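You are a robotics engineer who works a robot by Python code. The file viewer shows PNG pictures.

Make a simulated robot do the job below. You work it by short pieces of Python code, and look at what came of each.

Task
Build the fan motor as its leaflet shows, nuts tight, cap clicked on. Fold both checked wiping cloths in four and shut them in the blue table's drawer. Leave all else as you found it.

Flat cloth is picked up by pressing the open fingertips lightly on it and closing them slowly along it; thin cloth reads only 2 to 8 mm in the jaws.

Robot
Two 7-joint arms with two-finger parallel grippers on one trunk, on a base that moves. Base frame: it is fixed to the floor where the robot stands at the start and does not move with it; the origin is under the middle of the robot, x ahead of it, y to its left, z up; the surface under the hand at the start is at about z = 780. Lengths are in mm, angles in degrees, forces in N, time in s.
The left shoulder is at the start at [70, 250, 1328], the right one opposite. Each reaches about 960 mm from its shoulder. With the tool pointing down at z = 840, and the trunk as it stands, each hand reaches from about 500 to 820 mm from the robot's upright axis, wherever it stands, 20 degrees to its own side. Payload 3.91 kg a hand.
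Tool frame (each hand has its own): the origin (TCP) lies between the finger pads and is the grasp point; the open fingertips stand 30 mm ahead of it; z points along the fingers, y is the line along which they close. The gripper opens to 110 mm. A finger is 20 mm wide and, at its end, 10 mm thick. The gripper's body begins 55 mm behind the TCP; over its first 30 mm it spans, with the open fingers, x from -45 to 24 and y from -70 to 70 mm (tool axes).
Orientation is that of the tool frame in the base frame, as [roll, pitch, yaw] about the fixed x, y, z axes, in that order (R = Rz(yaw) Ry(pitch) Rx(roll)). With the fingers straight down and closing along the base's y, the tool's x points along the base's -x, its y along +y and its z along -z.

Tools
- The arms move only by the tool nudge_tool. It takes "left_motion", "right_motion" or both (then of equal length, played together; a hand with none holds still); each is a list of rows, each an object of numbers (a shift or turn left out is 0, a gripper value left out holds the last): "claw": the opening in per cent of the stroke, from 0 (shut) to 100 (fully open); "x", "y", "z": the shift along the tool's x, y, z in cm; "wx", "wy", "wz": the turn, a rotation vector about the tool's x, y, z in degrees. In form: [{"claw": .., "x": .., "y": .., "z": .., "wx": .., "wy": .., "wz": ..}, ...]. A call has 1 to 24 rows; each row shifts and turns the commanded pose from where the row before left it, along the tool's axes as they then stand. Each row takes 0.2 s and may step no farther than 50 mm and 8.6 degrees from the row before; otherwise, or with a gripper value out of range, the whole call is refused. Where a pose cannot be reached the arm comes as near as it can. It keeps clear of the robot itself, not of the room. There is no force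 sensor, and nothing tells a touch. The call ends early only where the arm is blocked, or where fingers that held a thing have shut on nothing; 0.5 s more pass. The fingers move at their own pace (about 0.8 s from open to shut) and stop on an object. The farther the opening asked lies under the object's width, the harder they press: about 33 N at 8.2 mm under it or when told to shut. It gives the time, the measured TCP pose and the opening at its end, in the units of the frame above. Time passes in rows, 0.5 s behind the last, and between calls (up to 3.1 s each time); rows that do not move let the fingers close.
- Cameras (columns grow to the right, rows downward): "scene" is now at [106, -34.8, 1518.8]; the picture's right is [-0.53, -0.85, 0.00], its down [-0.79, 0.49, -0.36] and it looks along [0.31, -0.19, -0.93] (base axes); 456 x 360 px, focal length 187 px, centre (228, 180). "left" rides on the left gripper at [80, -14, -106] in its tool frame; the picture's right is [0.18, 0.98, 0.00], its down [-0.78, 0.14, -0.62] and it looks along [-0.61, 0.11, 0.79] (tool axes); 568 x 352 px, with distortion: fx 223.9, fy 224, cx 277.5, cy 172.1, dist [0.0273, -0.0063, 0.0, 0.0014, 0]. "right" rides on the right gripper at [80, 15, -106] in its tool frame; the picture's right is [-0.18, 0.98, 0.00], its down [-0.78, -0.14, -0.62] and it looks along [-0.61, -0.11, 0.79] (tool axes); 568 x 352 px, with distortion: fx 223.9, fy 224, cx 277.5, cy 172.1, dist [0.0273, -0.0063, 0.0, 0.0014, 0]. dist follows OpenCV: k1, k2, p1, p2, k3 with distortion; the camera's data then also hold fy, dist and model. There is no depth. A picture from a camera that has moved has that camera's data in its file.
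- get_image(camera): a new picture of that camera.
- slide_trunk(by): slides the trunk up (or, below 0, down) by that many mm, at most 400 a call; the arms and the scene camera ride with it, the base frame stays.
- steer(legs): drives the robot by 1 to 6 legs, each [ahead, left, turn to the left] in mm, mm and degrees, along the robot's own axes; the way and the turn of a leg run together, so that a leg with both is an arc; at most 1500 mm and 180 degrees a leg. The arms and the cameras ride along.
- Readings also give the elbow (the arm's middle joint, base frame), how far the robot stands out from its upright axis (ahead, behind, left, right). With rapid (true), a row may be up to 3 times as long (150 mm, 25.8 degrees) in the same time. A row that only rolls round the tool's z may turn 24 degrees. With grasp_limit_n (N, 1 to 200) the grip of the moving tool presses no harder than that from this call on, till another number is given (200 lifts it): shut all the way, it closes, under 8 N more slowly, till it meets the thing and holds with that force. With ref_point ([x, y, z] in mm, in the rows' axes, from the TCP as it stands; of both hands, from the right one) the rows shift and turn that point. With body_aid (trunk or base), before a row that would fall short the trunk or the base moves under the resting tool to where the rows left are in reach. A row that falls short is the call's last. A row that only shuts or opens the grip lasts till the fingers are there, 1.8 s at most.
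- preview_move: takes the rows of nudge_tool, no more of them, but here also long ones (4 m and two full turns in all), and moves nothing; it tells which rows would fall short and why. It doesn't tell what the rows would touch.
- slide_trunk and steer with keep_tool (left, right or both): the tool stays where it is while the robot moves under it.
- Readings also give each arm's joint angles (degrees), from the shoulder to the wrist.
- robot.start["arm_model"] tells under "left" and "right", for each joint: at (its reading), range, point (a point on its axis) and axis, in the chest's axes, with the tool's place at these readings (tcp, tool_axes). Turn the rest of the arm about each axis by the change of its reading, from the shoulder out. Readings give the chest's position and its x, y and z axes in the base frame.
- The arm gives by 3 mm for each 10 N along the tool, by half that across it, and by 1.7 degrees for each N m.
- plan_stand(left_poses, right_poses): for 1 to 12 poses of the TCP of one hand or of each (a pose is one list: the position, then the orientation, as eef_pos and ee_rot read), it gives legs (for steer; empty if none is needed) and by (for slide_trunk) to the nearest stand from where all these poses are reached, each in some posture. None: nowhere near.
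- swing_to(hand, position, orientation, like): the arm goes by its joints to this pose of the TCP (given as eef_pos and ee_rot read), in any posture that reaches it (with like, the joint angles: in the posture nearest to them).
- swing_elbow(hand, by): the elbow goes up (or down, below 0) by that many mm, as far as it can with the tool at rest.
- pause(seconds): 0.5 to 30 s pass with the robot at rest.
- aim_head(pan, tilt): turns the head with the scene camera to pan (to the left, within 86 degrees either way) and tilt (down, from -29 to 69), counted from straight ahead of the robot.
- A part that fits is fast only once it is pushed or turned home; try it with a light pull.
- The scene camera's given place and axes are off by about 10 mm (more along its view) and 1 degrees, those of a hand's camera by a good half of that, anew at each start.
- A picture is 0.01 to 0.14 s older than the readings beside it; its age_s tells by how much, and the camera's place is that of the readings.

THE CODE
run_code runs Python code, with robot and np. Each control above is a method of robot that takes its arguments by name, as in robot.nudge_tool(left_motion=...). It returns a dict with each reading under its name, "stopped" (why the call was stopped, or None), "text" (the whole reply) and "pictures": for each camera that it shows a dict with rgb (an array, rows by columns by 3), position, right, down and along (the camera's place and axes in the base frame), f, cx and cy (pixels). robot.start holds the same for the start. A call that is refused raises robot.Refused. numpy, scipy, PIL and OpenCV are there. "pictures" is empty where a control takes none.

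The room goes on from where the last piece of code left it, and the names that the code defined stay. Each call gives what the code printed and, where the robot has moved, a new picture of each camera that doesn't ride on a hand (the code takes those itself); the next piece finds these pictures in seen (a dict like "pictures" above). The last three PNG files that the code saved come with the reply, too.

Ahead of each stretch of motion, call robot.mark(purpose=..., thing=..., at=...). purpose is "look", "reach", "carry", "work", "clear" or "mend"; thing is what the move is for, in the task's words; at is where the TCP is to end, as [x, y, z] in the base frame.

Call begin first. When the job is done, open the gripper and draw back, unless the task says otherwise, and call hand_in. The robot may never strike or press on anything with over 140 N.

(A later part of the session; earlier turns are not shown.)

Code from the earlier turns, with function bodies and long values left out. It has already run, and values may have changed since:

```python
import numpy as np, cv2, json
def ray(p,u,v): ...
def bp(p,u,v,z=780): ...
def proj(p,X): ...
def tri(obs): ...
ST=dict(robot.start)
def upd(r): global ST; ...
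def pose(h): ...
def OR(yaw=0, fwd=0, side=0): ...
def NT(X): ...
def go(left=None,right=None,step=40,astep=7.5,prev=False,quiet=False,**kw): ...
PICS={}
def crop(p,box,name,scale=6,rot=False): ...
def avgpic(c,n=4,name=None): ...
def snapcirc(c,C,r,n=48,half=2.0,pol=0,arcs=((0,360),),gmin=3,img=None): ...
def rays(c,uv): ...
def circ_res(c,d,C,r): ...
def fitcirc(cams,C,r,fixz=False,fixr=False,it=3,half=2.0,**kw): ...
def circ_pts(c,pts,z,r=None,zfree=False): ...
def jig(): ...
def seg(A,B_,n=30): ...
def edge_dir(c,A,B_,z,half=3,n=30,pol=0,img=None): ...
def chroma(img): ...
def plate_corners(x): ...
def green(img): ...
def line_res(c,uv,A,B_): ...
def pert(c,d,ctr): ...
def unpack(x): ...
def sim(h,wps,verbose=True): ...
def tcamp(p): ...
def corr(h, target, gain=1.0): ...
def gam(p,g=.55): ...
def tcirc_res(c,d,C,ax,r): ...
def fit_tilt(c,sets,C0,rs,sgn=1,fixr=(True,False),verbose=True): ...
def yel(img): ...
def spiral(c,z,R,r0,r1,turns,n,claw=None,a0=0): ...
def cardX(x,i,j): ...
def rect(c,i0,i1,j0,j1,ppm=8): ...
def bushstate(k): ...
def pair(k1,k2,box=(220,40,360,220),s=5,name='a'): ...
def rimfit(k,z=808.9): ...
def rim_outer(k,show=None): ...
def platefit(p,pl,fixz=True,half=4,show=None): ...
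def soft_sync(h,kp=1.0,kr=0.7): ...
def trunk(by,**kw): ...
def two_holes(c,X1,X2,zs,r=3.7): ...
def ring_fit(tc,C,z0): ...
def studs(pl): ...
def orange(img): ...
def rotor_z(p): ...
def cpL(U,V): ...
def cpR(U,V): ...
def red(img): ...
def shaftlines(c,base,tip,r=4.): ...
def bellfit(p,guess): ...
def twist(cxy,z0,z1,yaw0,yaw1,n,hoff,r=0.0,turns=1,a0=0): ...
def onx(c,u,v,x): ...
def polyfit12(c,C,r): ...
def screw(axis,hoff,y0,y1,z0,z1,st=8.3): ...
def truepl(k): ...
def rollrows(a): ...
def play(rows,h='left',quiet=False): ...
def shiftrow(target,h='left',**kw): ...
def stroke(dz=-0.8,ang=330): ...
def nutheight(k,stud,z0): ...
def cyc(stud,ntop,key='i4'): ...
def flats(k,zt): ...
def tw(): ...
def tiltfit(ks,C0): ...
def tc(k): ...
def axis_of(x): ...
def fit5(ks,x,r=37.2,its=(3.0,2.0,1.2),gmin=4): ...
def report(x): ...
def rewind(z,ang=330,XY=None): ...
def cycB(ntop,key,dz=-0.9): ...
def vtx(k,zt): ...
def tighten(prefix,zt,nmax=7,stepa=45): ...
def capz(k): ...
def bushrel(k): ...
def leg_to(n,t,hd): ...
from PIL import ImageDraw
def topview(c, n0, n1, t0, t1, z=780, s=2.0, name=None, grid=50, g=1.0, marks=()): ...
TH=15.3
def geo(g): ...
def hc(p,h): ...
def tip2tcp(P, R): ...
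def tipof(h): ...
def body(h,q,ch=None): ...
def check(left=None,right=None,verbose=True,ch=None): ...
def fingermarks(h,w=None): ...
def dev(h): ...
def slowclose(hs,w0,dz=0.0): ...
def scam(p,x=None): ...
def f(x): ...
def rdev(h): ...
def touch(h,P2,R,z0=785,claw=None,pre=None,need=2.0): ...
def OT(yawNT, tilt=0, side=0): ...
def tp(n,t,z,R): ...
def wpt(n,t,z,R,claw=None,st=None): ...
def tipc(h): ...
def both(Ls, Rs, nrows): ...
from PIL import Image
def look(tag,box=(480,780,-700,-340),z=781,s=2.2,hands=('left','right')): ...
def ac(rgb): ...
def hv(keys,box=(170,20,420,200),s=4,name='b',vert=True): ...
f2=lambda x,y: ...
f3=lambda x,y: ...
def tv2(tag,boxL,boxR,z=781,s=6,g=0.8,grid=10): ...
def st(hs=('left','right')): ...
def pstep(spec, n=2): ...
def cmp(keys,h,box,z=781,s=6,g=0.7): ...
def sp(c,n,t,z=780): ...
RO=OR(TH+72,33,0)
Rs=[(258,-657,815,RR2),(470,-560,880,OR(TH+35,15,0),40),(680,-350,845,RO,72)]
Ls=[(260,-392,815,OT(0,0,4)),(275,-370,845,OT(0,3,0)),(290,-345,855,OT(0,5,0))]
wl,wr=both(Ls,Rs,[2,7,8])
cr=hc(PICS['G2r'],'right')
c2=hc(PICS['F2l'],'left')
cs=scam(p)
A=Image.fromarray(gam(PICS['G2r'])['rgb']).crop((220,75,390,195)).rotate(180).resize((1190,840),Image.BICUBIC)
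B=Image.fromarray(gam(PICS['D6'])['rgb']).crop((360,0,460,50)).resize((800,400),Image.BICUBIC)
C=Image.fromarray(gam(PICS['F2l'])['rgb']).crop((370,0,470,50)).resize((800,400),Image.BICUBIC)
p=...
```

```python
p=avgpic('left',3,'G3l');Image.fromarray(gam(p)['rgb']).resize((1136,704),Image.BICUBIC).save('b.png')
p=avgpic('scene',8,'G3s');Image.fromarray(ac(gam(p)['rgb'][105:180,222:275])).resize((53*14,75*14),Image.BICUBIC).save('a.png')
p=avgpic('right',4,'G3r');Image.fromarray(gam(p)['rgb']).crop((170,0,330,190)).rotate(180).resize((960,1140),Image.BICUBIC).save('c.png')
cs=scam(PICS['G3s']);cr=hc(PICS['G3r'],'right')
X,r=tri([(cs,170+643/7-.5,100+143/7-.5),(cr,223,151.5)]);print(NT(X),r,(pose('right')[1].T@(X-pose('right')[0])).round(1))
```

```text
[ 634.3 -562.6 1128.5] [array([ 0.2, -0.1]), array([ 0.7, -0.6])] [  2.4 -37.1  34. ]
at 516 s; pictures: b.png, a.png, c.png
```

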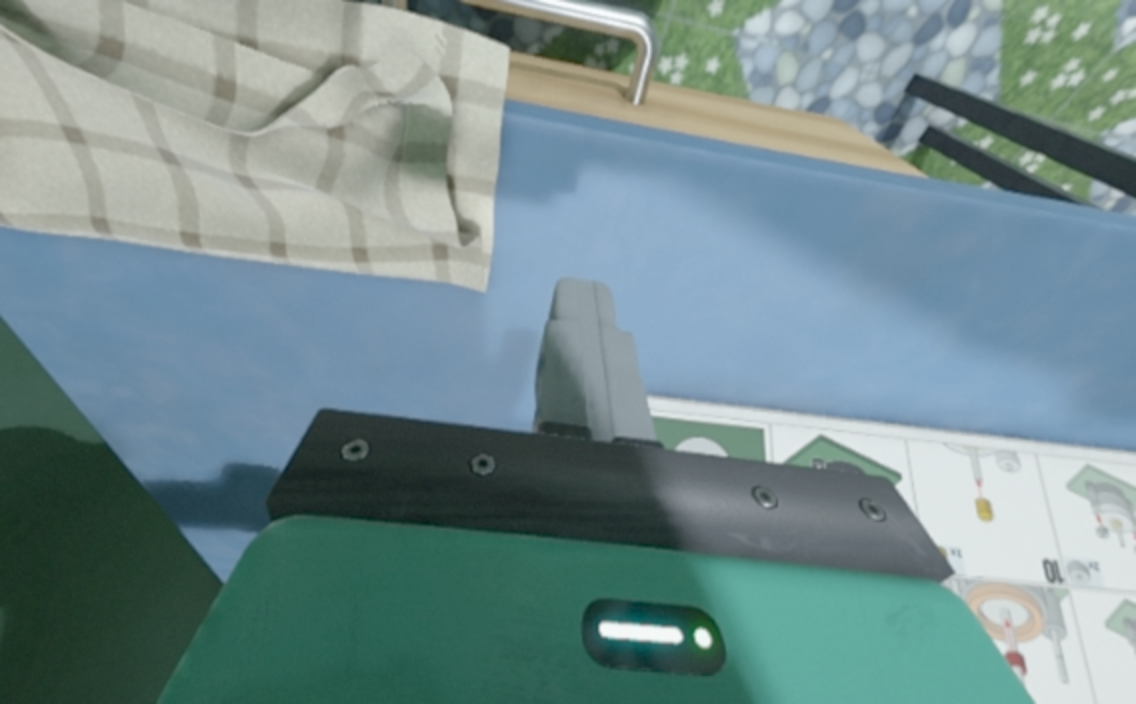

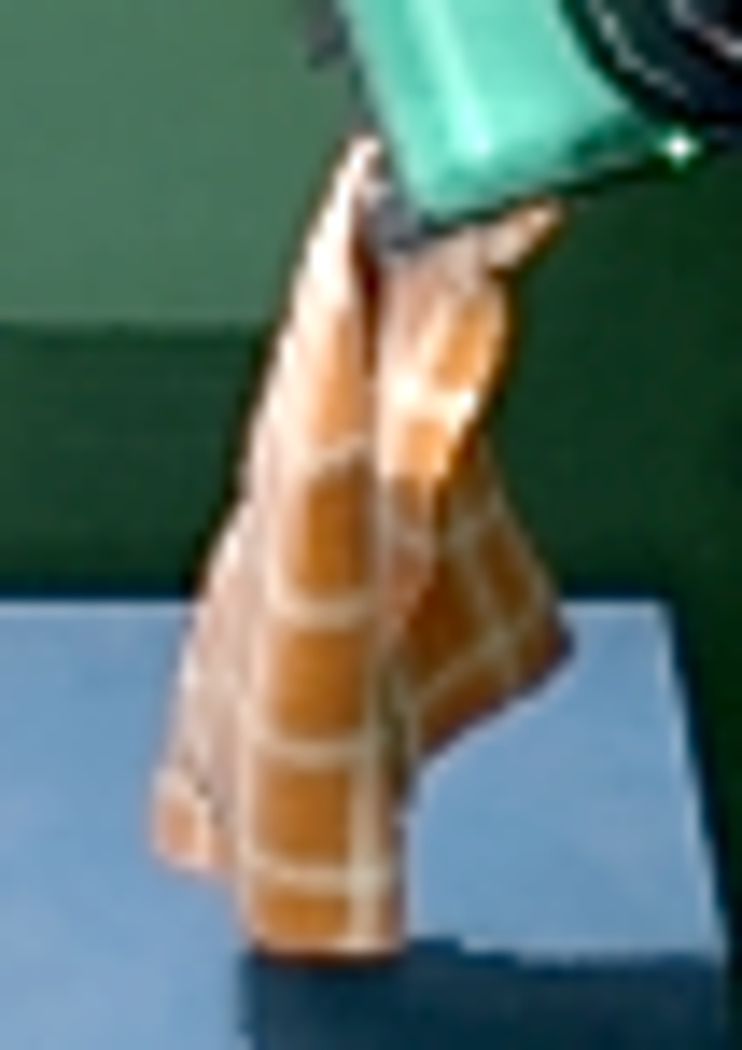

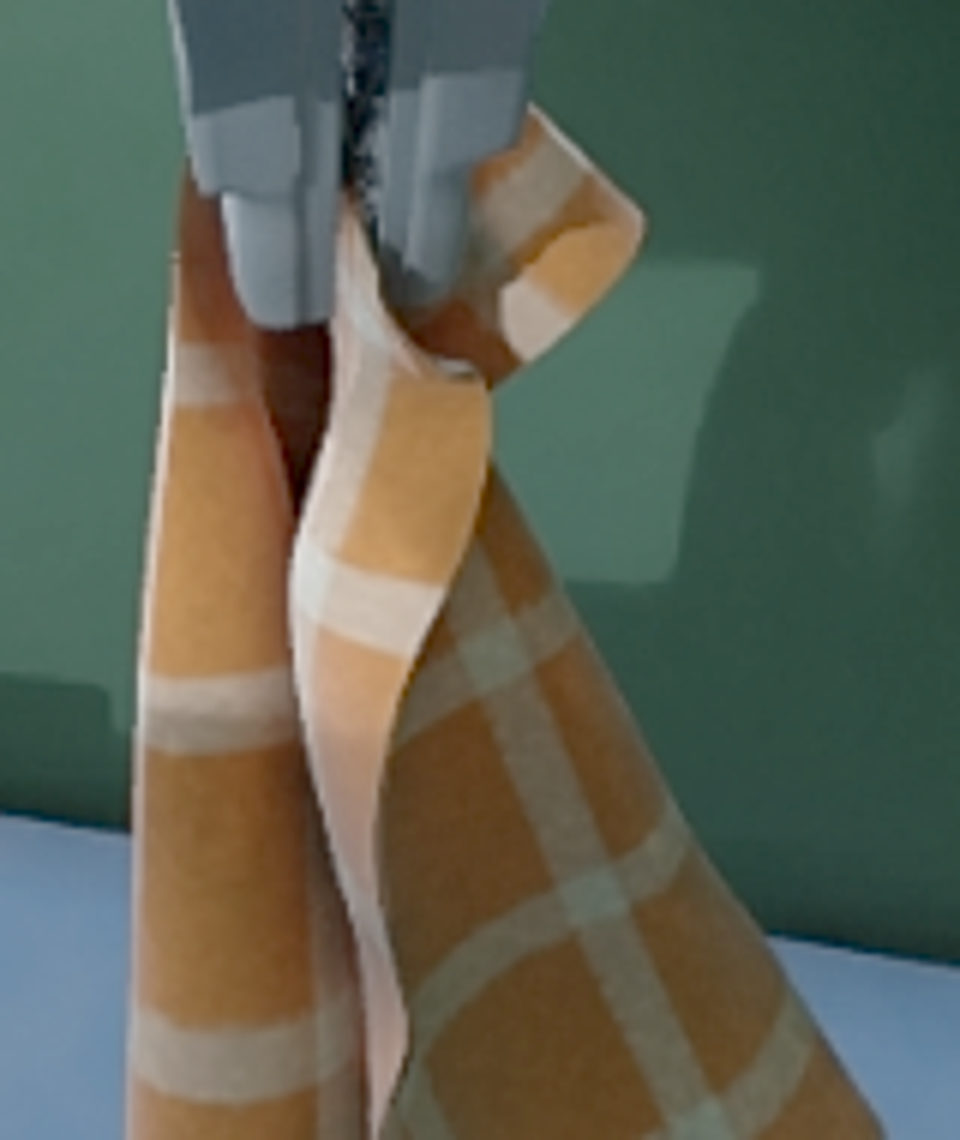

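```python
RR=OR(TH+25,42,0);RLv=OR(TH-52,58,0)
Rs=[(585,-545,1160,OR(TH+25,40,0)),(555,-565,1185,RR)]
Ls=[(350,-370,905,OR(TH-25,30,0),30),(440,-430,945,RLv,60)]
wl,wr=both(Ls,Rs,[5,6]);check(wl,wr);go(left=wl,right=wr,astep=8.5,prev=True)
```

```text
{'left': {'q': [78, 41, -119, 129, -7, -41, 86], 'err': np.float64(0.0), 'card': 90, 'over_table': 138}, 'right': {'q': [83, 48, -69, 126, 62, -79, 52], 'err': np.float64(0.0), 'card': 252, 'over_table': 385}} arms 246
11 rows: every row is in reach
at 516 s; pictures: scene
```

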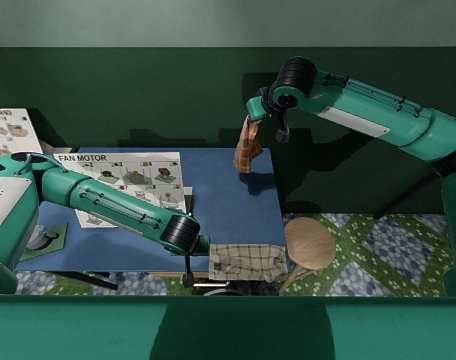

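```python
robot.mark(purpose='reach',thing='orange checked cloth: a hanging corner',at=list(map(float,wl[-1][0])))
go(left=wl,right=wr,astep=8.5)
p=avgpic('left',3,'G4l');Image.fromarray(gam(p)['rgb']).rotate(180).resize((1420,880),Image.BICUBIC).save('b.png')
p=avgpic('scene',8,'G4s');Image.fromarray(ac(gam(p)['rgb'][105:205,215:295])).resize((80*10,100*10),Image.BICUBIC).save('a.png')
```

```text
left pos [ 516.2 -282.6  961.4] NT [ 423.3 -408.8  961.4] rpy [-179.7, 57.8, 143.5] w 60.0 | meas-cmd [-0.9  0.5  0.2] [-0.   0.3 -0.1] q [78.3, 41.5, -119.0, 130.0, -6.8, -41.1, 85.5] elb [316.0, 148.9, 1205.9]
right pos [ 667.2 -410.5 1210.1] NT [ 535.2 -572.  1210.1] rpy [-179.8, 41.7, -139.7] w 2.8 | meas-cmd [-1.6  1.3  2.4] [-0.3  0.1 -0.1] q [83.1, 46.8, -68.8, 126.2, 62.1, -80.4, 52.7] elb [576.0, -848.8, 1251.1]
at 519 s; pictures: scene, b.png, a.png
```

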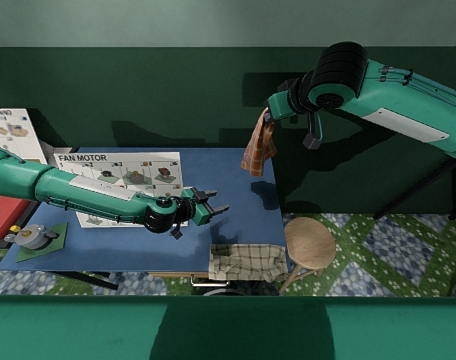

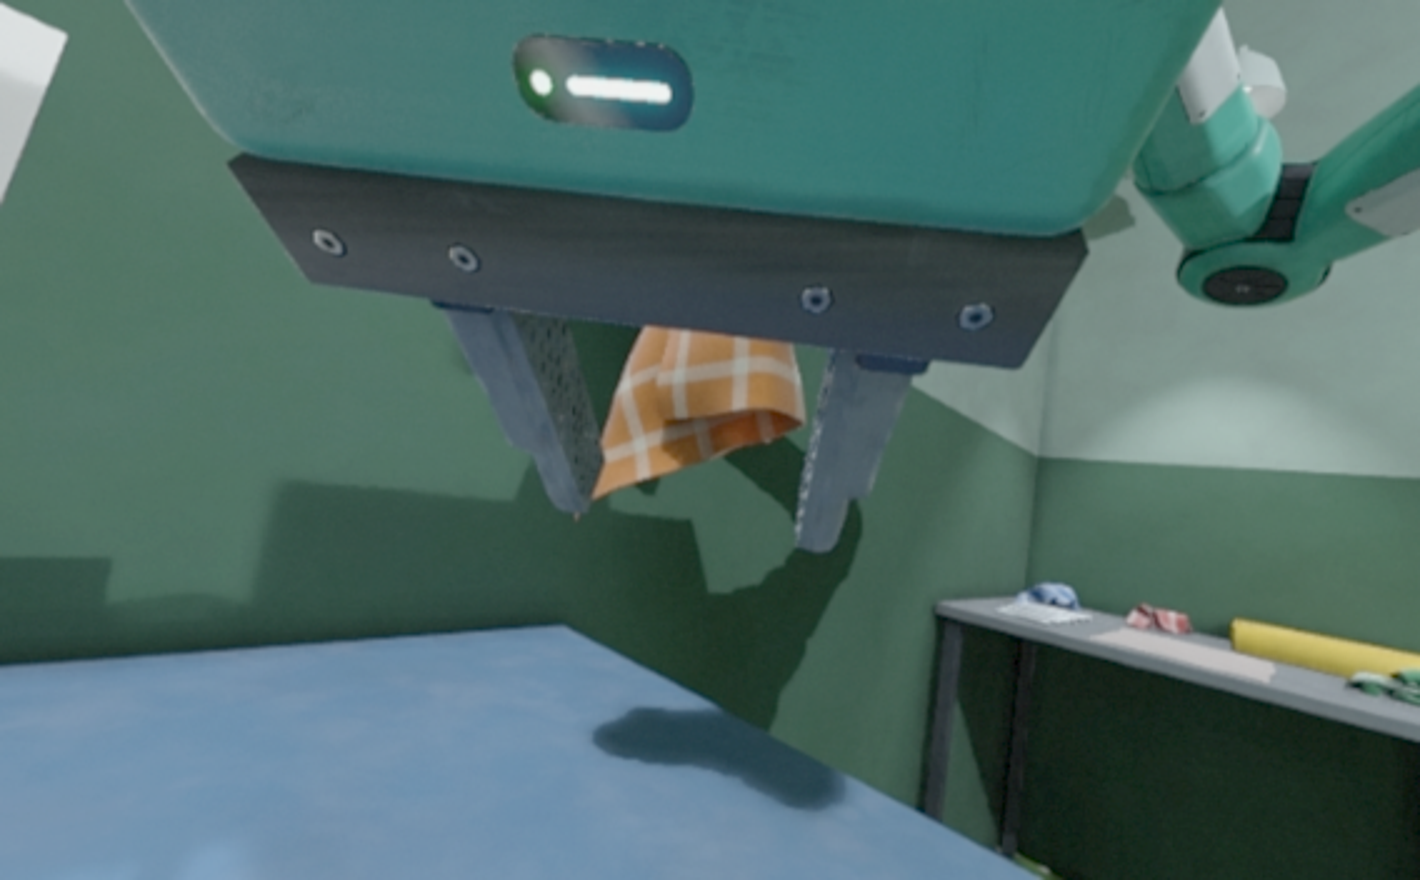

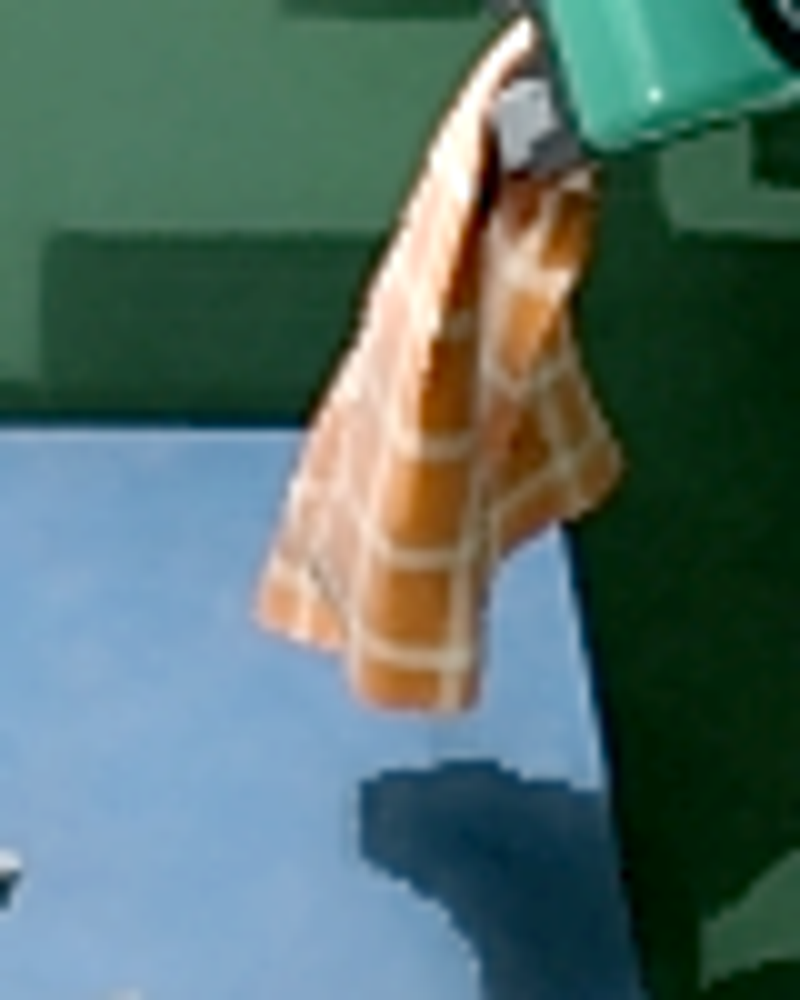

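```python
cs=scam(PICS['G4s']);cl=hc(PICS['G4l'],'left')
fs=lambda x,y:(215+x/10-.5,105+y/10-.5)
fl=lambda x,y:(567.5-x/2.5,351.5-y/2.5)
PT={}
for nm,a,b in [('corner',(257,622),(577,520)),('cross',(298,578),(640,447)),('edge at line',(303,640),(643,480)),('side at line',(270,560),(603,458)),('cross up',(322,495),(628,384)),('flute cross',(368,645),(680,376)),('flute cross2',(455,668),(742,370))]:
    X,r=tri([(cs,*fs(*a)),(cl,*fl(*b))]);PT[nm]=X;print(nm,NT(X),r)
Image.fromarray(gam(PICS['G4l'])['rgb']).rotate(180).crop((215,120,335,220)).resize((1200,1000),Image.BICUBIC).save('a.png')
```

```text
corner [ 612.3 -502.1  920. ] [array([-0.1, -0.1]), array([-0.2, -0.1])]
cross [ 588.2 -516.8  969.8] [array([0.6, 0.5]), array([1.7, 1.1])]
edge at line [ 577.  -517.5  949.5] [array([0., 0.]), array([0.1, 0.1])]
side at line [ 607.7 -506.8  959.9] [array([0.4, 0.3]), array([1.1, 0.7])]
cross up [ 603.  -518.9 1005.5] [array([-0.8, -0.6]), array([-2.1, -1.3])]
flute cross [ 542.6 -522.8 1003.1] [array([-3.4, -2.9]), array([-9.9, -5.8])]
flute cross2 [ 524.3 -551.2 1013.7] [array([-3.2, -3.2]), array([-9.3, -5.5])]
at 519 s; pictures: a.png
```

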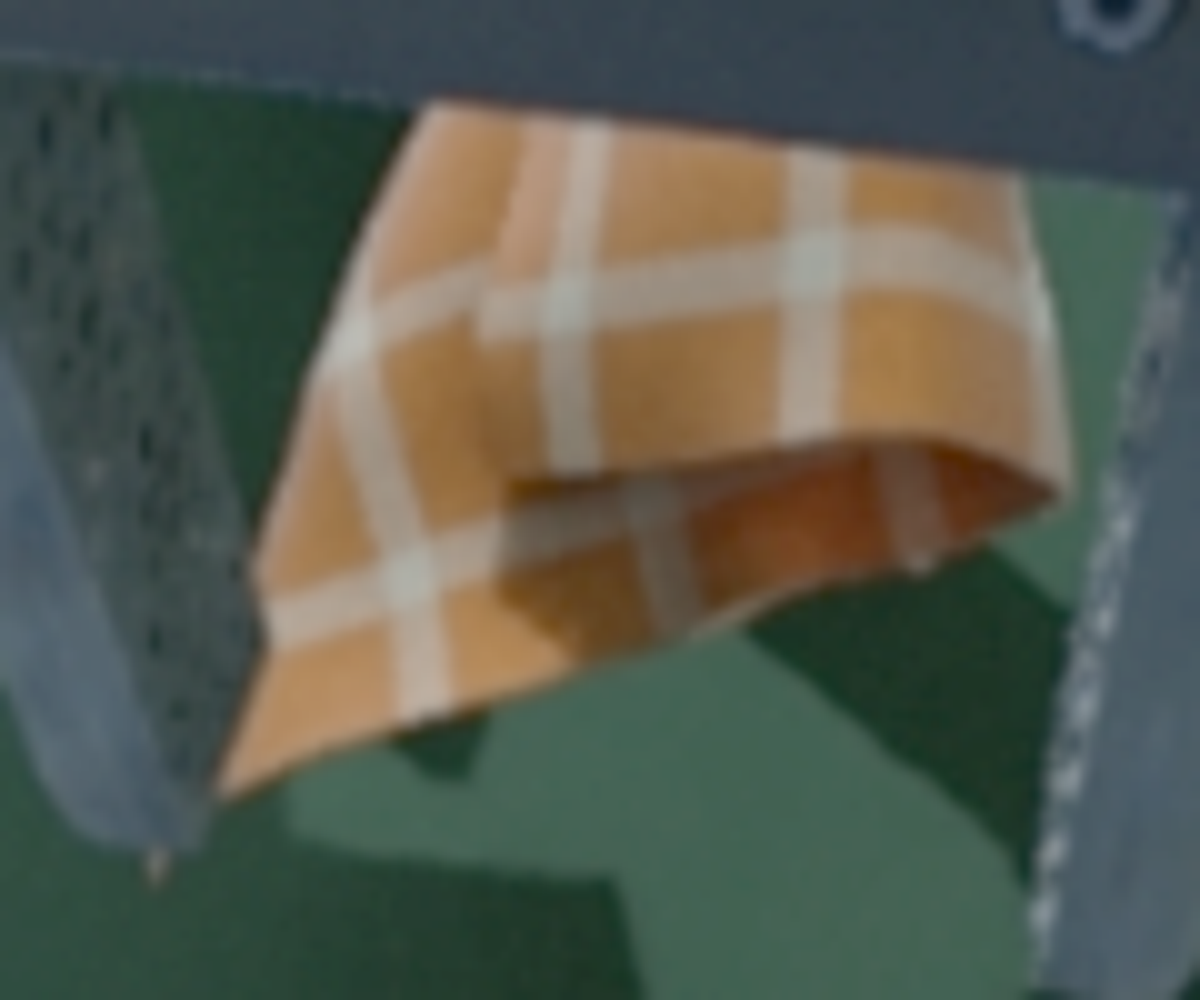

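```python
fc=lambda x,y:(567.5-(215+x/10),351.5-(120+y/10))
for nm,a,b in [('D',(308,560),(505,482)),('c2',(368,640),(815,265)),('c3',(455,668),(1035,315)),('e2',(362,700),(805,440)),('e3',(450,712),(1055,490)),('c1',(322,530),(570,305)),('c1b',(325,500),(570,305))]:
    X,r=tri([(cs,*fs(*a)),(cl,*fc(*b))]);PT[nm]=X;print(nm,NT(X),r)
im=Image.fromarray(ac(gam(PICS['G4s'])['rgb'][135:185,235:280])).resize((900,1000),Image.BICUBIC);d=ImageDraw.Draw(im)
for b,col in [((505,482),'red'),((570,305),'blue'),((815,265),'green'),((410,580),'black'),((520,130),'magenta')]:
    r_=ray(cl,*fc(*b));q=proj(cs,np.array([cl['position']+r_*s_ for s_ in np.linspace(220,420,21)]))
    for i,(u,v) in enumerate(q):
        x,y=(u-235+.5)*20,(v-135+.5)*20;d.ellipse([x-3,y-3,x+3,y+3],fill=col)
        if i%2==0:d.text((x+4,y),str(220+10*i),fill=col)
im.save('a.png')
```

```text
D [ 578.2 -520.5  988.3] [array([1.1, 1. ]), array([3., 2.])]
c2 [ 522.2 -530.4 1016.7] [array([-0.5, -0.5]), array([-1.4, -0.9])]
c3 [ 508.  -559.3 1017.6] [array([-0.2, -0.2]), array([-0.6, -0.4])]
e2 [ 517.1 -529.6  991.9] [array([-0.7, -0.7]), array([-2.2, -1.4])]
e3 [ 505.  -561.9  994.6] [array([0.3, 0.3]), array([0.9, 0.6])]
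c1 [ 569.9 -522.1 1014.4] [array([0.8, 0.7]), array([2.2, 1.5])]
c1b [ 578.6 -525.8 1017.6] [array([1.5, 1.3]), array([3.9, 2.7])]
at 519 s; pictures: a.png
```

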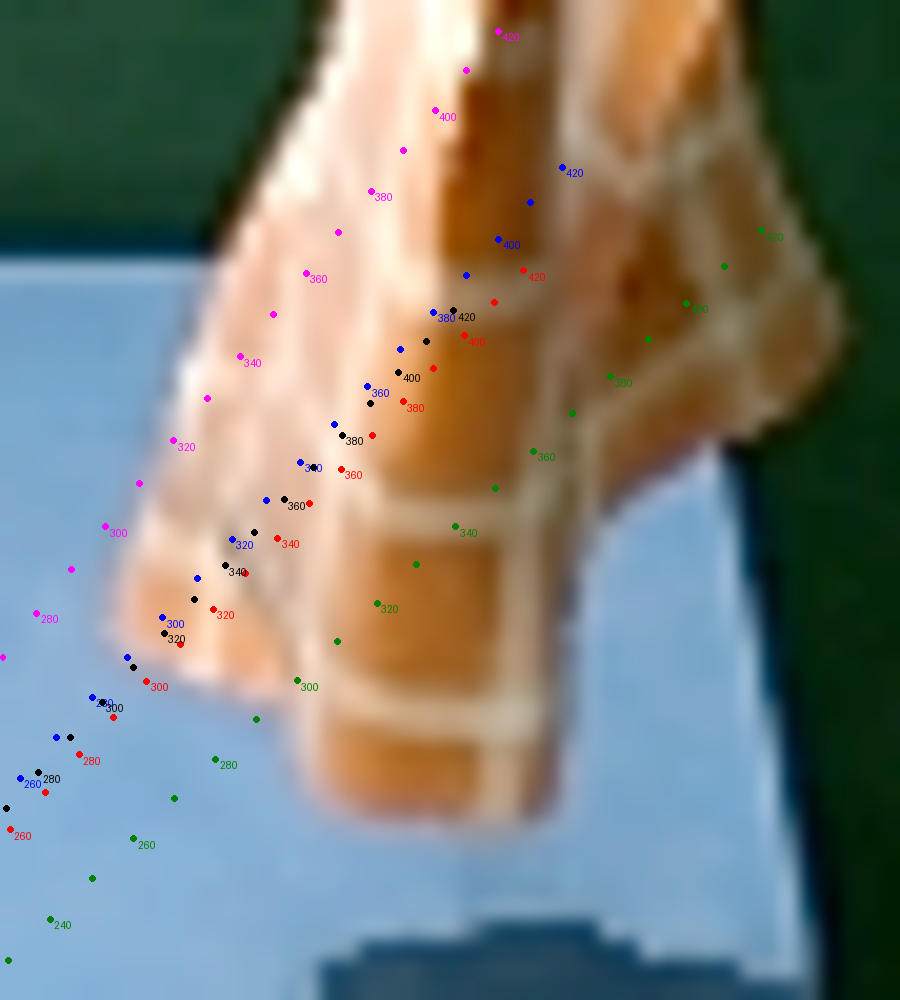

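```python
for R1 in (OT(-95,30),OT(-105,28),OT(-90,35)):
    w=[wpt(590,-545,1188,OT(-35,36),None,25.),wpt(625,-520,1185,R1,None,25.)]
    check(None,w)
```

```text
{'left': {'q': [78, 41, -119, 129, -7, -41, 86], 'err': np.float64(0.0), 'card': 90, 'over_table': 138}, 'right': {'q': [75, 22, -56, 103, 51, -109, 157], 'err': np.float64(0.0), 'card': 262, 'over_table': 353}} arms 220
{'left': {'q': [78, 41, -119, 129, -7, -41, 86], 'err': np.float64(0.0), 'card': 90, 'over_table': 138}, 'right': {'q': [74, 21, -54, 102, 51, -111, 166], 'err': np.float64(0.0), 'card': 262, 'over_table': 346}} arms 220
{'left': {'q': [78, 41, -119, 129, -7, -41, 86], 'err': np.float64(0.0), 'card': 90, 'over_table': 138}, 'right': {'q': [75, 24, -58, 107, 47, -106, 154], 'err': np.float64(0.0), 'card': 262, 'over_table': 350}} arms 220
at 519 s; pictures: none, as the robot has not moved
```

```python
R1=OT(-97,35)
w=[wpt(590,-545,1180,OT(-35,38),None,25.),wpt(630,-525,1170,R1,None,25.)]
robot.mark(purpose='carry',thing='orange checked cloth: turn its free corner toward the left hand',at=list(map(float,w[-1][0])))
go(right=w,astep=7)
def lk(tag,sbox=(215,105,295,205),ss=10,h='left',hbox=(150,60,420,280),hs=4,rot=True):
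    p=avgpic(h,3,tag+h[0]);im=Image.fromarray(gam(p)['rgb'])
    if rot: im=im.rotate(180)
    im.crop(hbox).resize(((hbox[2]-hbox[0])*hs,(hbox[3]-hbox[1])*hs),Image.BICUBIC).save('b.png')
    p=avgpic('scene',8,tag+'s');Image.fromarray(ac(gam(p)['rgb'][sbox[1]:sbox[3],sbox[0]:sbox[2]])).resize(((sbox[2]-sbox[0])*ss,(sbox[3]-sbox[1])*ss),Image.BICUBIC).save('a.png')
    global fs,fl,cs,ch_
    fs=lambda x,y:(sbox[0]+x/ss-.5,sbox[1]+y/ss-.5)
    fl=(lambda x,y:(567.5-(hbox[0]+x/hs),351.5-(hbox[1]+y/hs))) if rot else (lambda x,y:(hbox[0]+x/hs-.5,hbox[1]+y/hs-.5))
    cs=scam(PICS[tag+'s']);ch_=hc(PICS[tag+h[0]],h)
lk('G5',sbox=(210,95,290,195))
```

```text
right pos [ 728.  -344.6 1196.8] NT [ 611.3 -524.5 1196.8] rpy [145.1, -3.7, 99.4] w 2.8 | meas-cmd [-1.3  0.2  1.7] [-0.3 -0.2 -0.2] q [72.8, 23.5, -56.9, 107.3, 45.1, -106.7, 159.6] elb [611.0, -700.1, 1178.1]
at 525 s; pictures: scene, b.png, a.png
```

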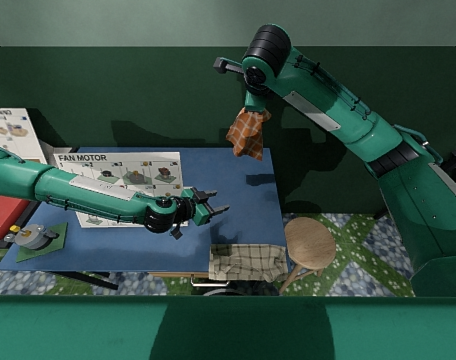

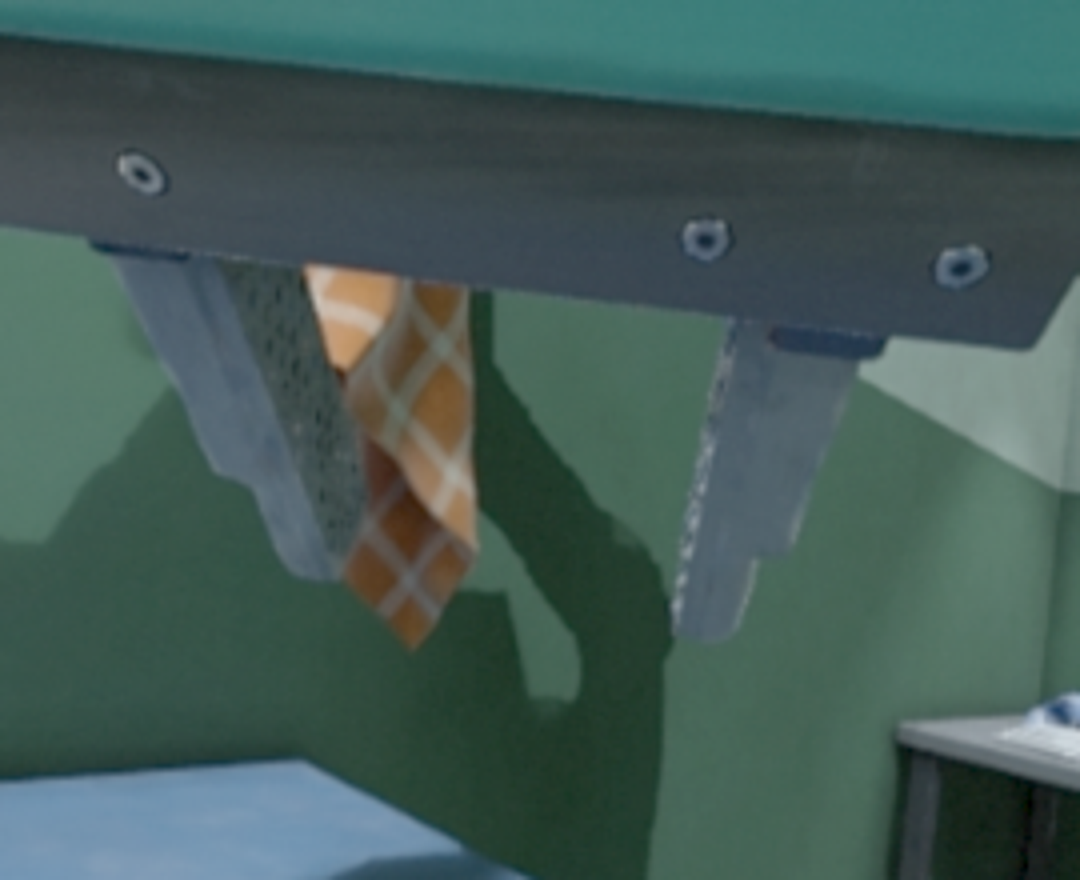

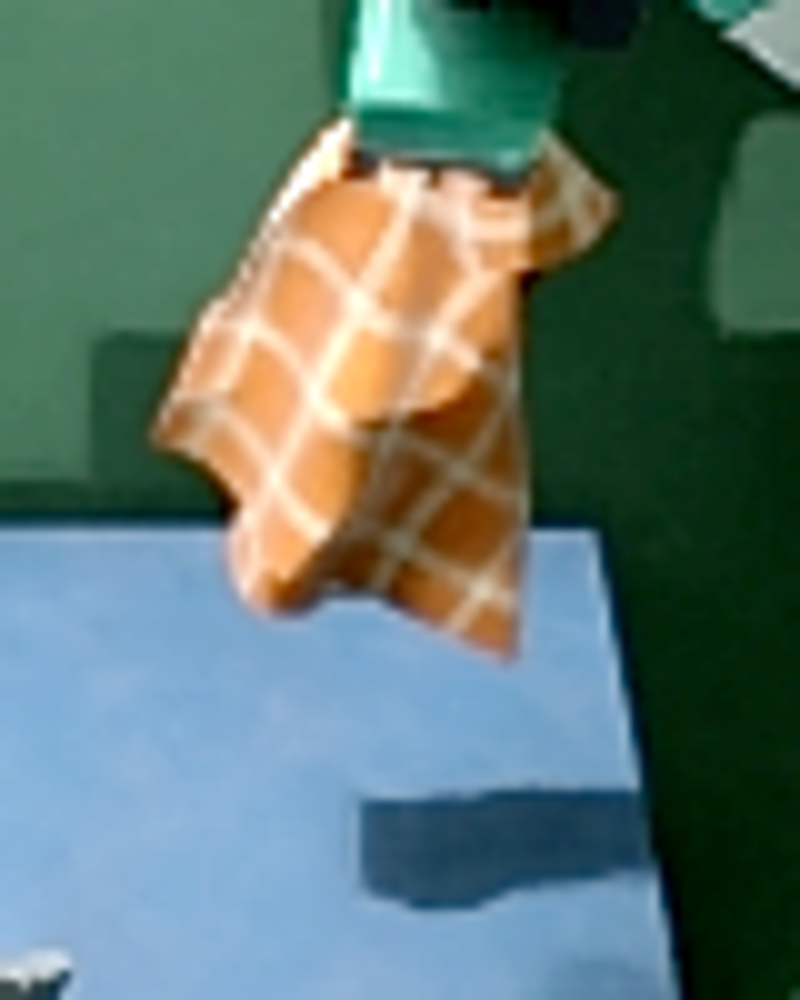

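```python
p=avgpic('right',3,'G5r');Image.fromarray(gam(p)['rgb']).rotate(180).resize((1420,880),Image.BICUBIC).save('b.png')
Image.fromarray(gam(PICS['G5l'])['rgb']).rotate(180).resize((1420,880),Image.BICUBIC).save('c.png')
```

```text
at 525 s; pictures: b.png, c.png
```

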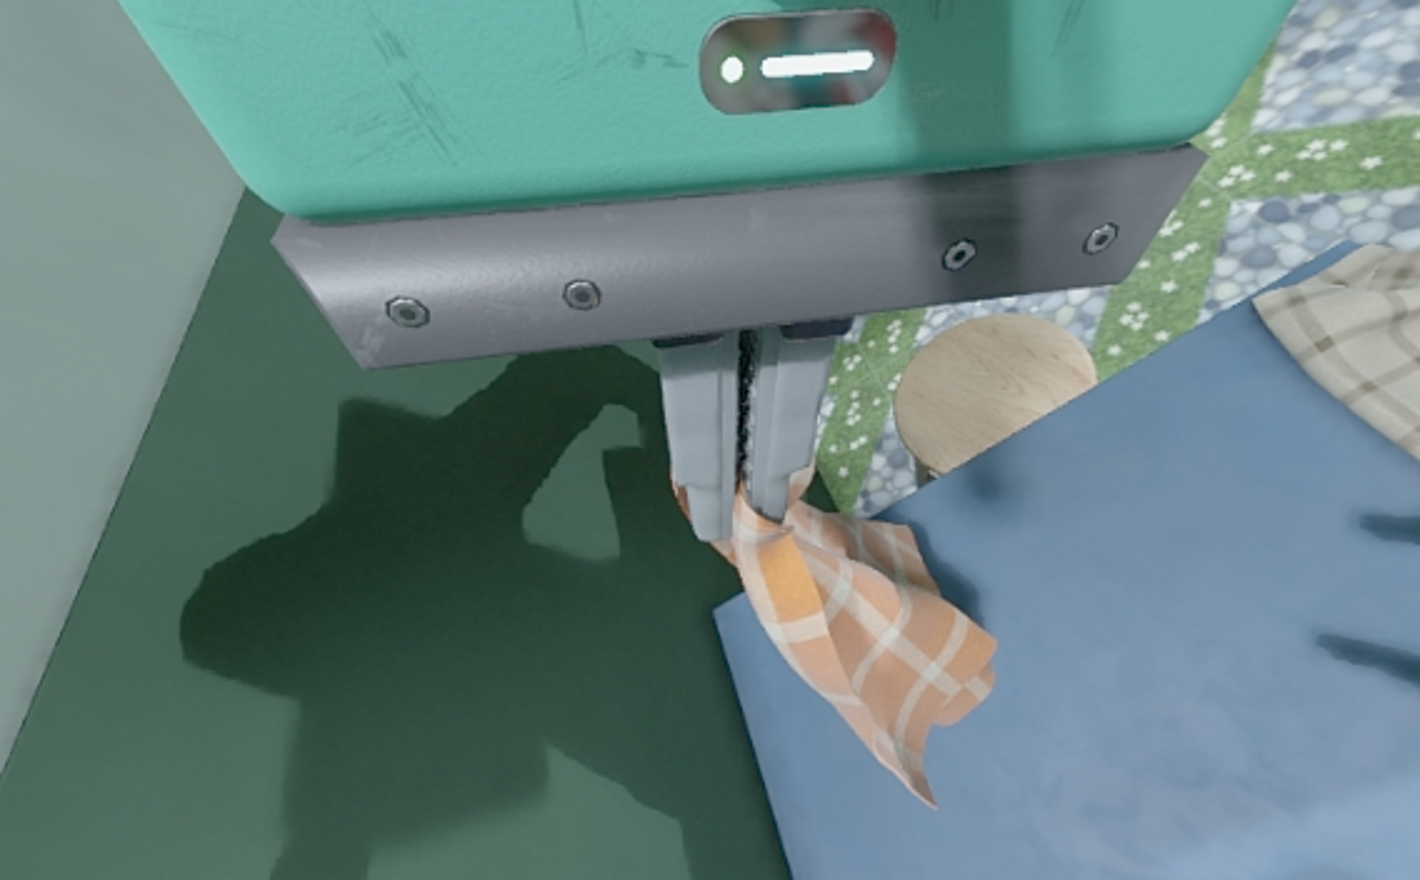

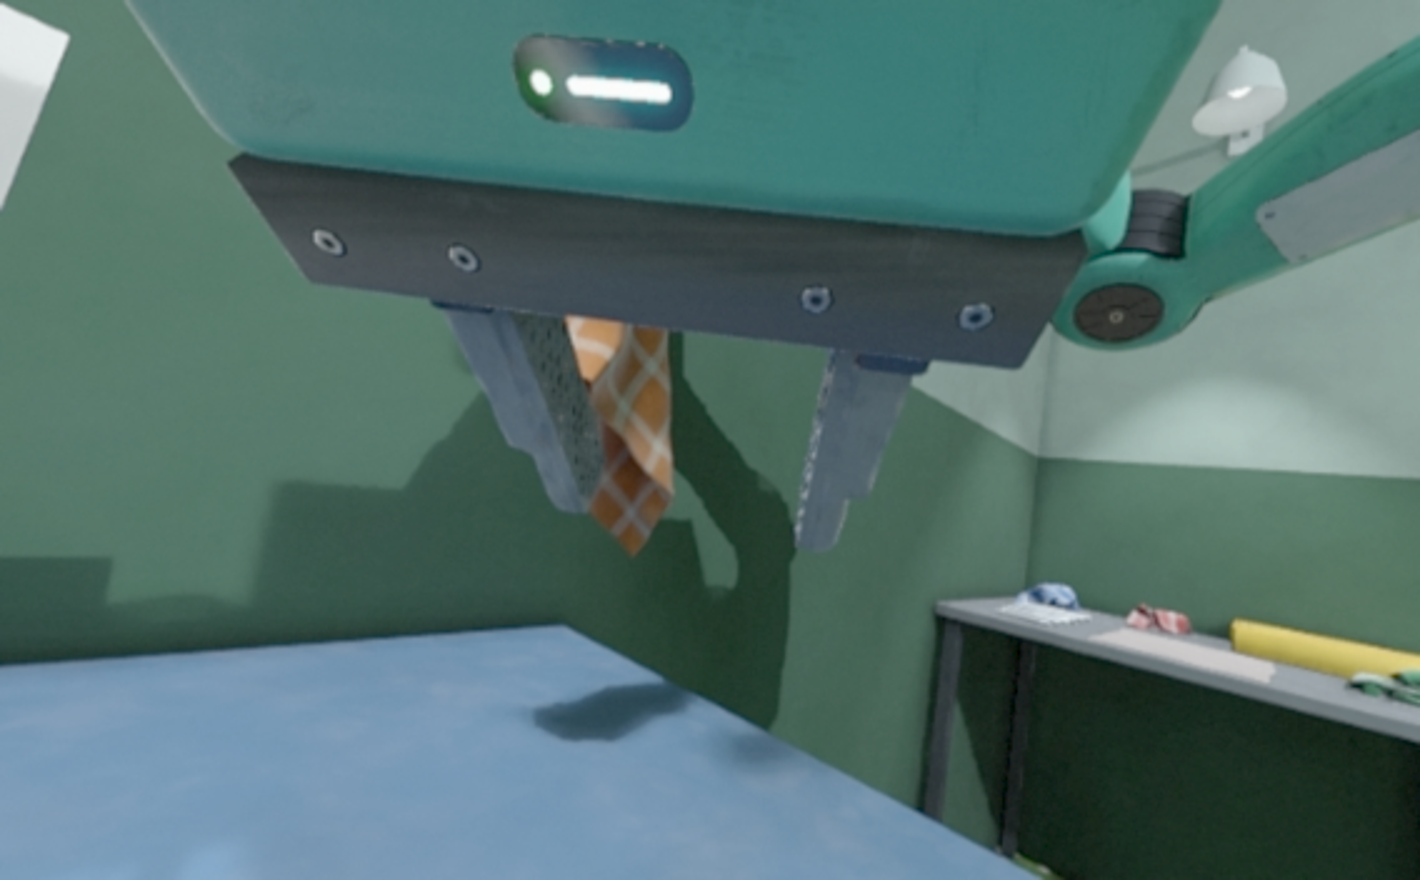

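```python
cr=hc(PICS['G5r'],'right')
fr=lambda x,y:(567.5-x/2.5,351.5-y/2.5)
for nm,a,b in [('E',(148,442),(937,808)),('x1',(272,483),(935,675)),('x2',(316,395),(890,635)),('x3',(358,305),(838,578)),('x4',(243,322),(868,680))]:
    X,r=tri([(cs,*fs(*a)),(cr,*fr(*b))]);PT[nm]=X;print(nm,NT(X),r)
Image.fromarray(gam(PICS['G5r'])['rgb']).rotate(180).crop((270,180,410,335)).resize((1120,1240),Image.BICUBIC).save('b.png')
Image.fromarray(ac(gam(PICS['G5s'])['rgb'][105:165,220:275])).resize((1100,1200),Image.BICUBIC).save('a.png')
```

```text
E [ 652.6 -441.7 1032.5] [array([ 0.9, -0. ]), array([-2., -4.])]
x1 [ 628.3 -485.6 1034.3] [array([ 0.5, -0.1]), array([-1.1, -1.5])]
x2 [ 628.4 -498.7 1074.6] [array([ 0.2, -0.1]), array([-0.6, -0.8])]
x3 [ 625.5 -511.3 1115.1] [array([ 0.6, -0.3]), array([-1.8, -2. ])]
x4 [ 633.9 -477.2 1102.8] [array([ 1.6, -0.5]), array([-4.4, -6.3])]
at 525 s; pictures: b.png, a.png
```

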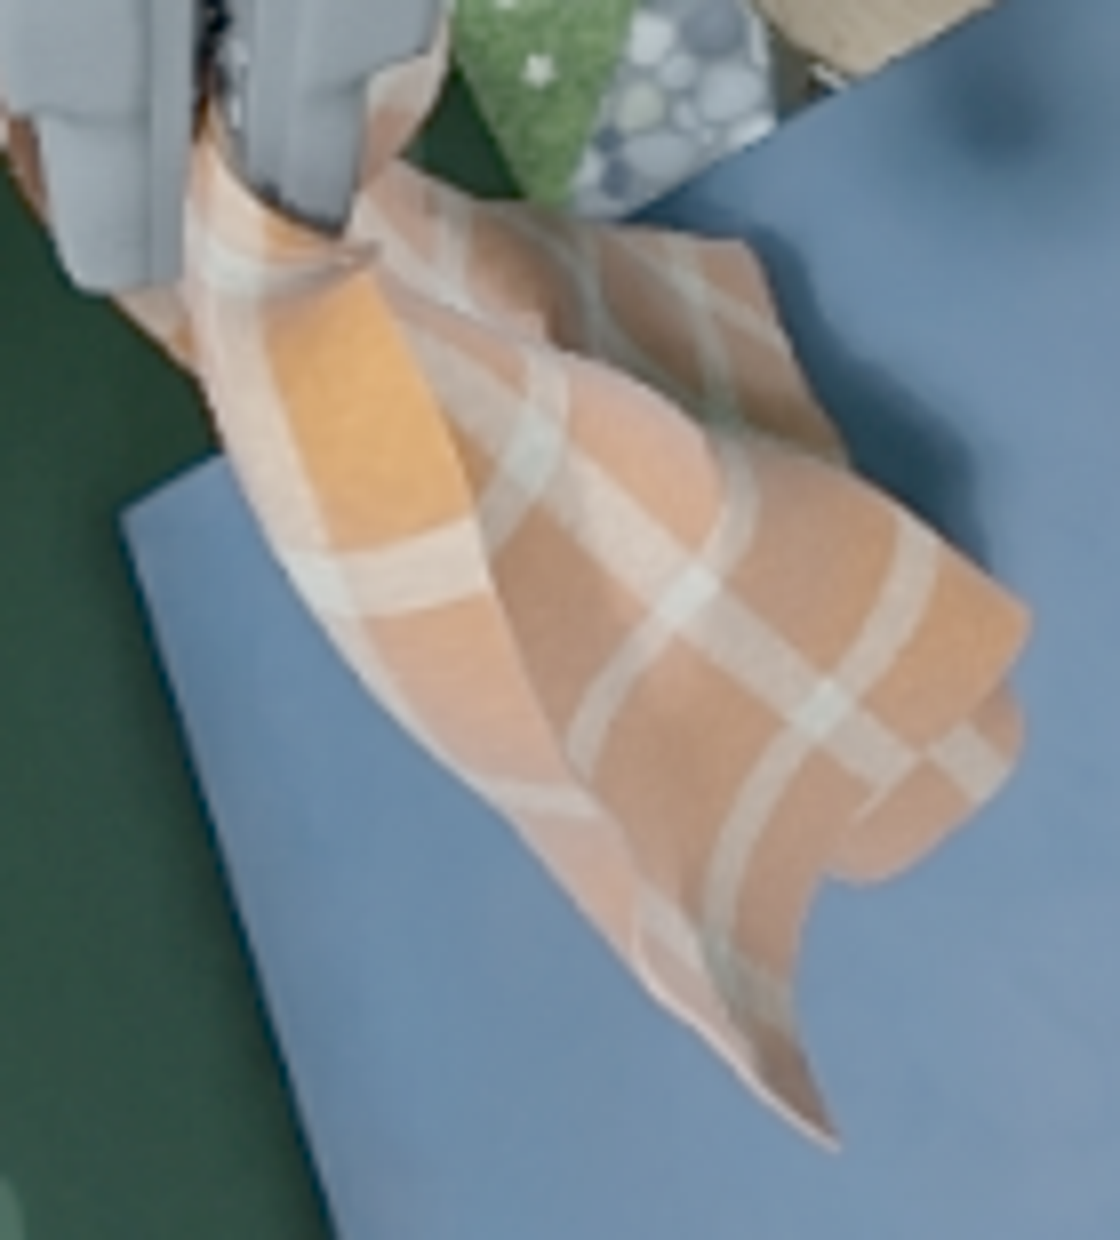

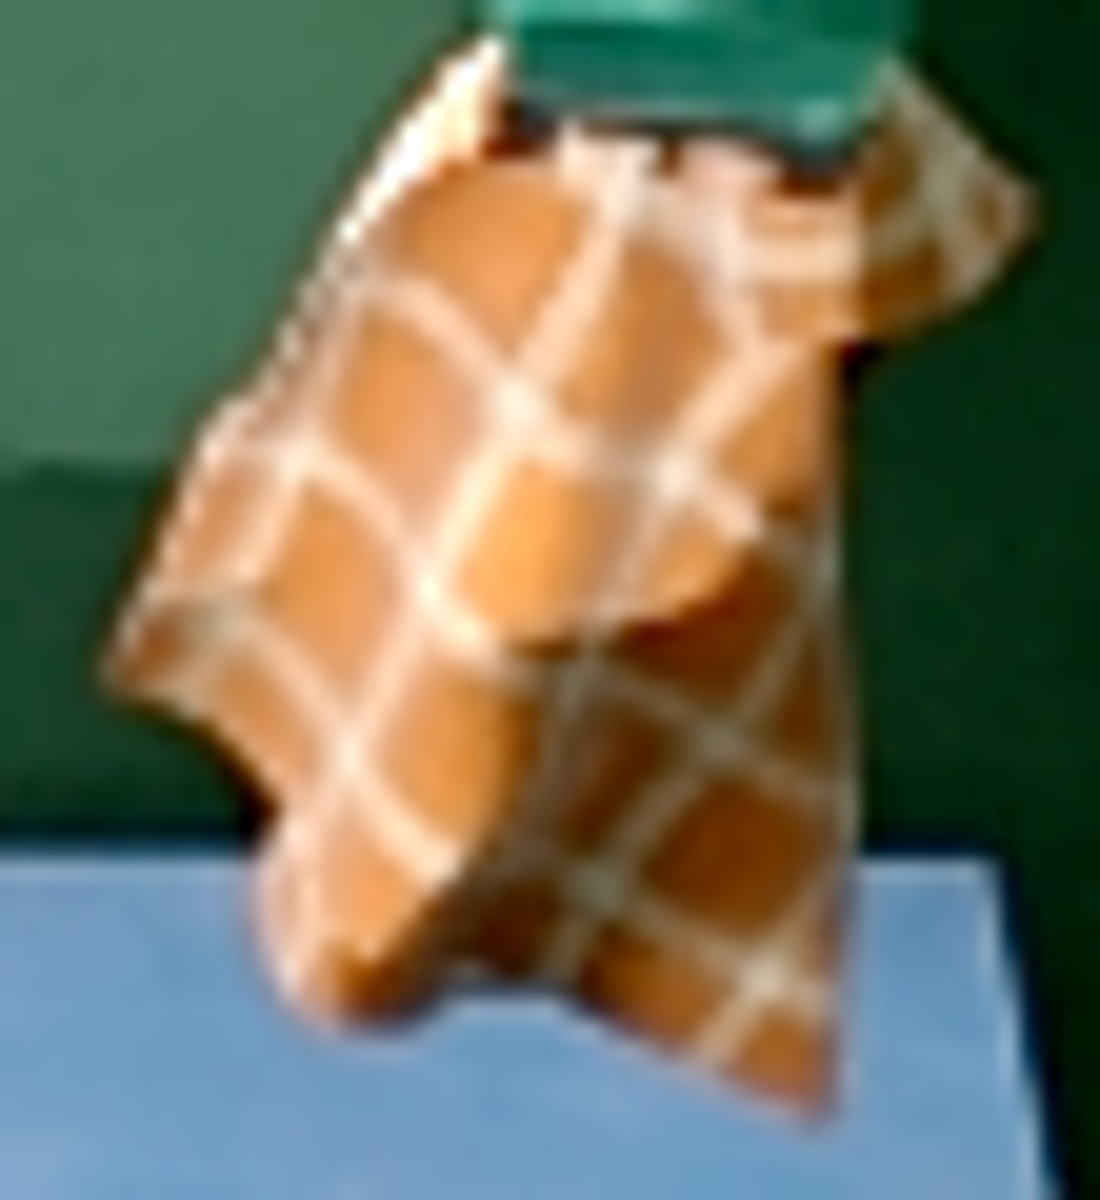

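```python
R1=OT(-84,39);RLv=OR(TH-92,62,0)
Rs=[(580,-545,1170,OT(-91,37)),(520,-565,1170,R1)]
Ls=[(455,-415,1010,OR(TH-72,60,0),56),(515,-425,1052,RLv,50)]
wl,wr=both(Ls,Rs,[4,4]);check(wl,wr);go(left=wl,right=wr,astep=8.5,prev=True)
```

```text
{'left': {'q': [103, 39, -126, 106, -2, 25, 80], 'err': np.float64(0.0), 'card': 34, 'over_table': 152}, 'right': {'q': [70, 33, -57, 130, 48, -112, 158], 'err': np.float64(0.0), 'card': 261, 'over_table': 331}} arms 157
8 rows: every row is in reach
at 525 s; pictures: scene
```

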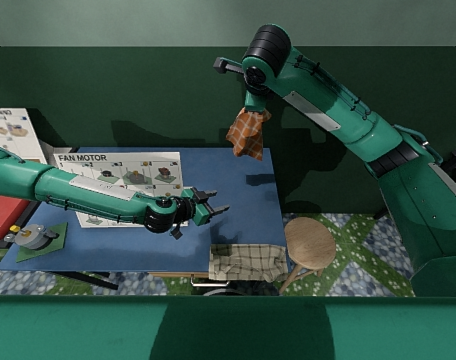

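```python
R1=OT(-84,41);RLv=OR(TH-90,62,0)
Rs=[(590,-548,1172,OT(-91,38)),(535,-578,1175,R1)]
Ls=[(460,-420,1015,OR(TH-72,60,0),56),(522,-440,1060,RLv,50)]
wl,wr=both(Ls,Rs,[4,5]);check(wl,wr)
robot.mark(purpose='reach',thing='orange checked cloth: free corner',at=list(map(float,wl[-1][0])))
go(left=wl,right=wr,astep=8.5)
lk('G6',sbox=(215,105,305,215),ss=10)
p=avgpic('right',3,'G6r');Image.fromarray(gam(p)['rgb']).rotate(180).crop((200,130,520,352)).resize((1280,888),Image.BICUBIC).save('c.png')
```

```text
{'left': {'q': [103, 37, -126, 106, 0, 22, 81], 'err': np.float64(0.0), 'card': 37, 'over_table': 154}, 'right': {'q': [70, 36, -57, 129, 47, -109, 155], 'err': np.float64(0.0), 'card': 262, 'over_table': 332}} arms 153
left pos [ 610.9 -259.4 1074.9] NT [ 520.8 -411.4 1074.9] rpy [-179.6, 62.2, 105.6] w 50.0 | meas-cmd [-1.6  1.2  0.5] [-0.2  0.1 -0.1] q [104.1, 37.6, -126.3, 107.1, 1.0, 22.2, 80.0] elb [338.1, 132.8, 1347.0]
right pos [ 647.4 -421.3 1200.6] NT [ 513.3 -577.2 1200.6] rpy [139.4, 3.9, 109.6] w 2.8 | meas-cmd [-1.8  0.3  2.5] [-0.1  0.2 -0.3] q [70.6, 34.8, -56.3, 129.6, 47.0, -110.7, 156.1] elb [593.9, -777.0, 1176.8]
at 530 s; pictures: scene, b.png, a.png, c.png
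```

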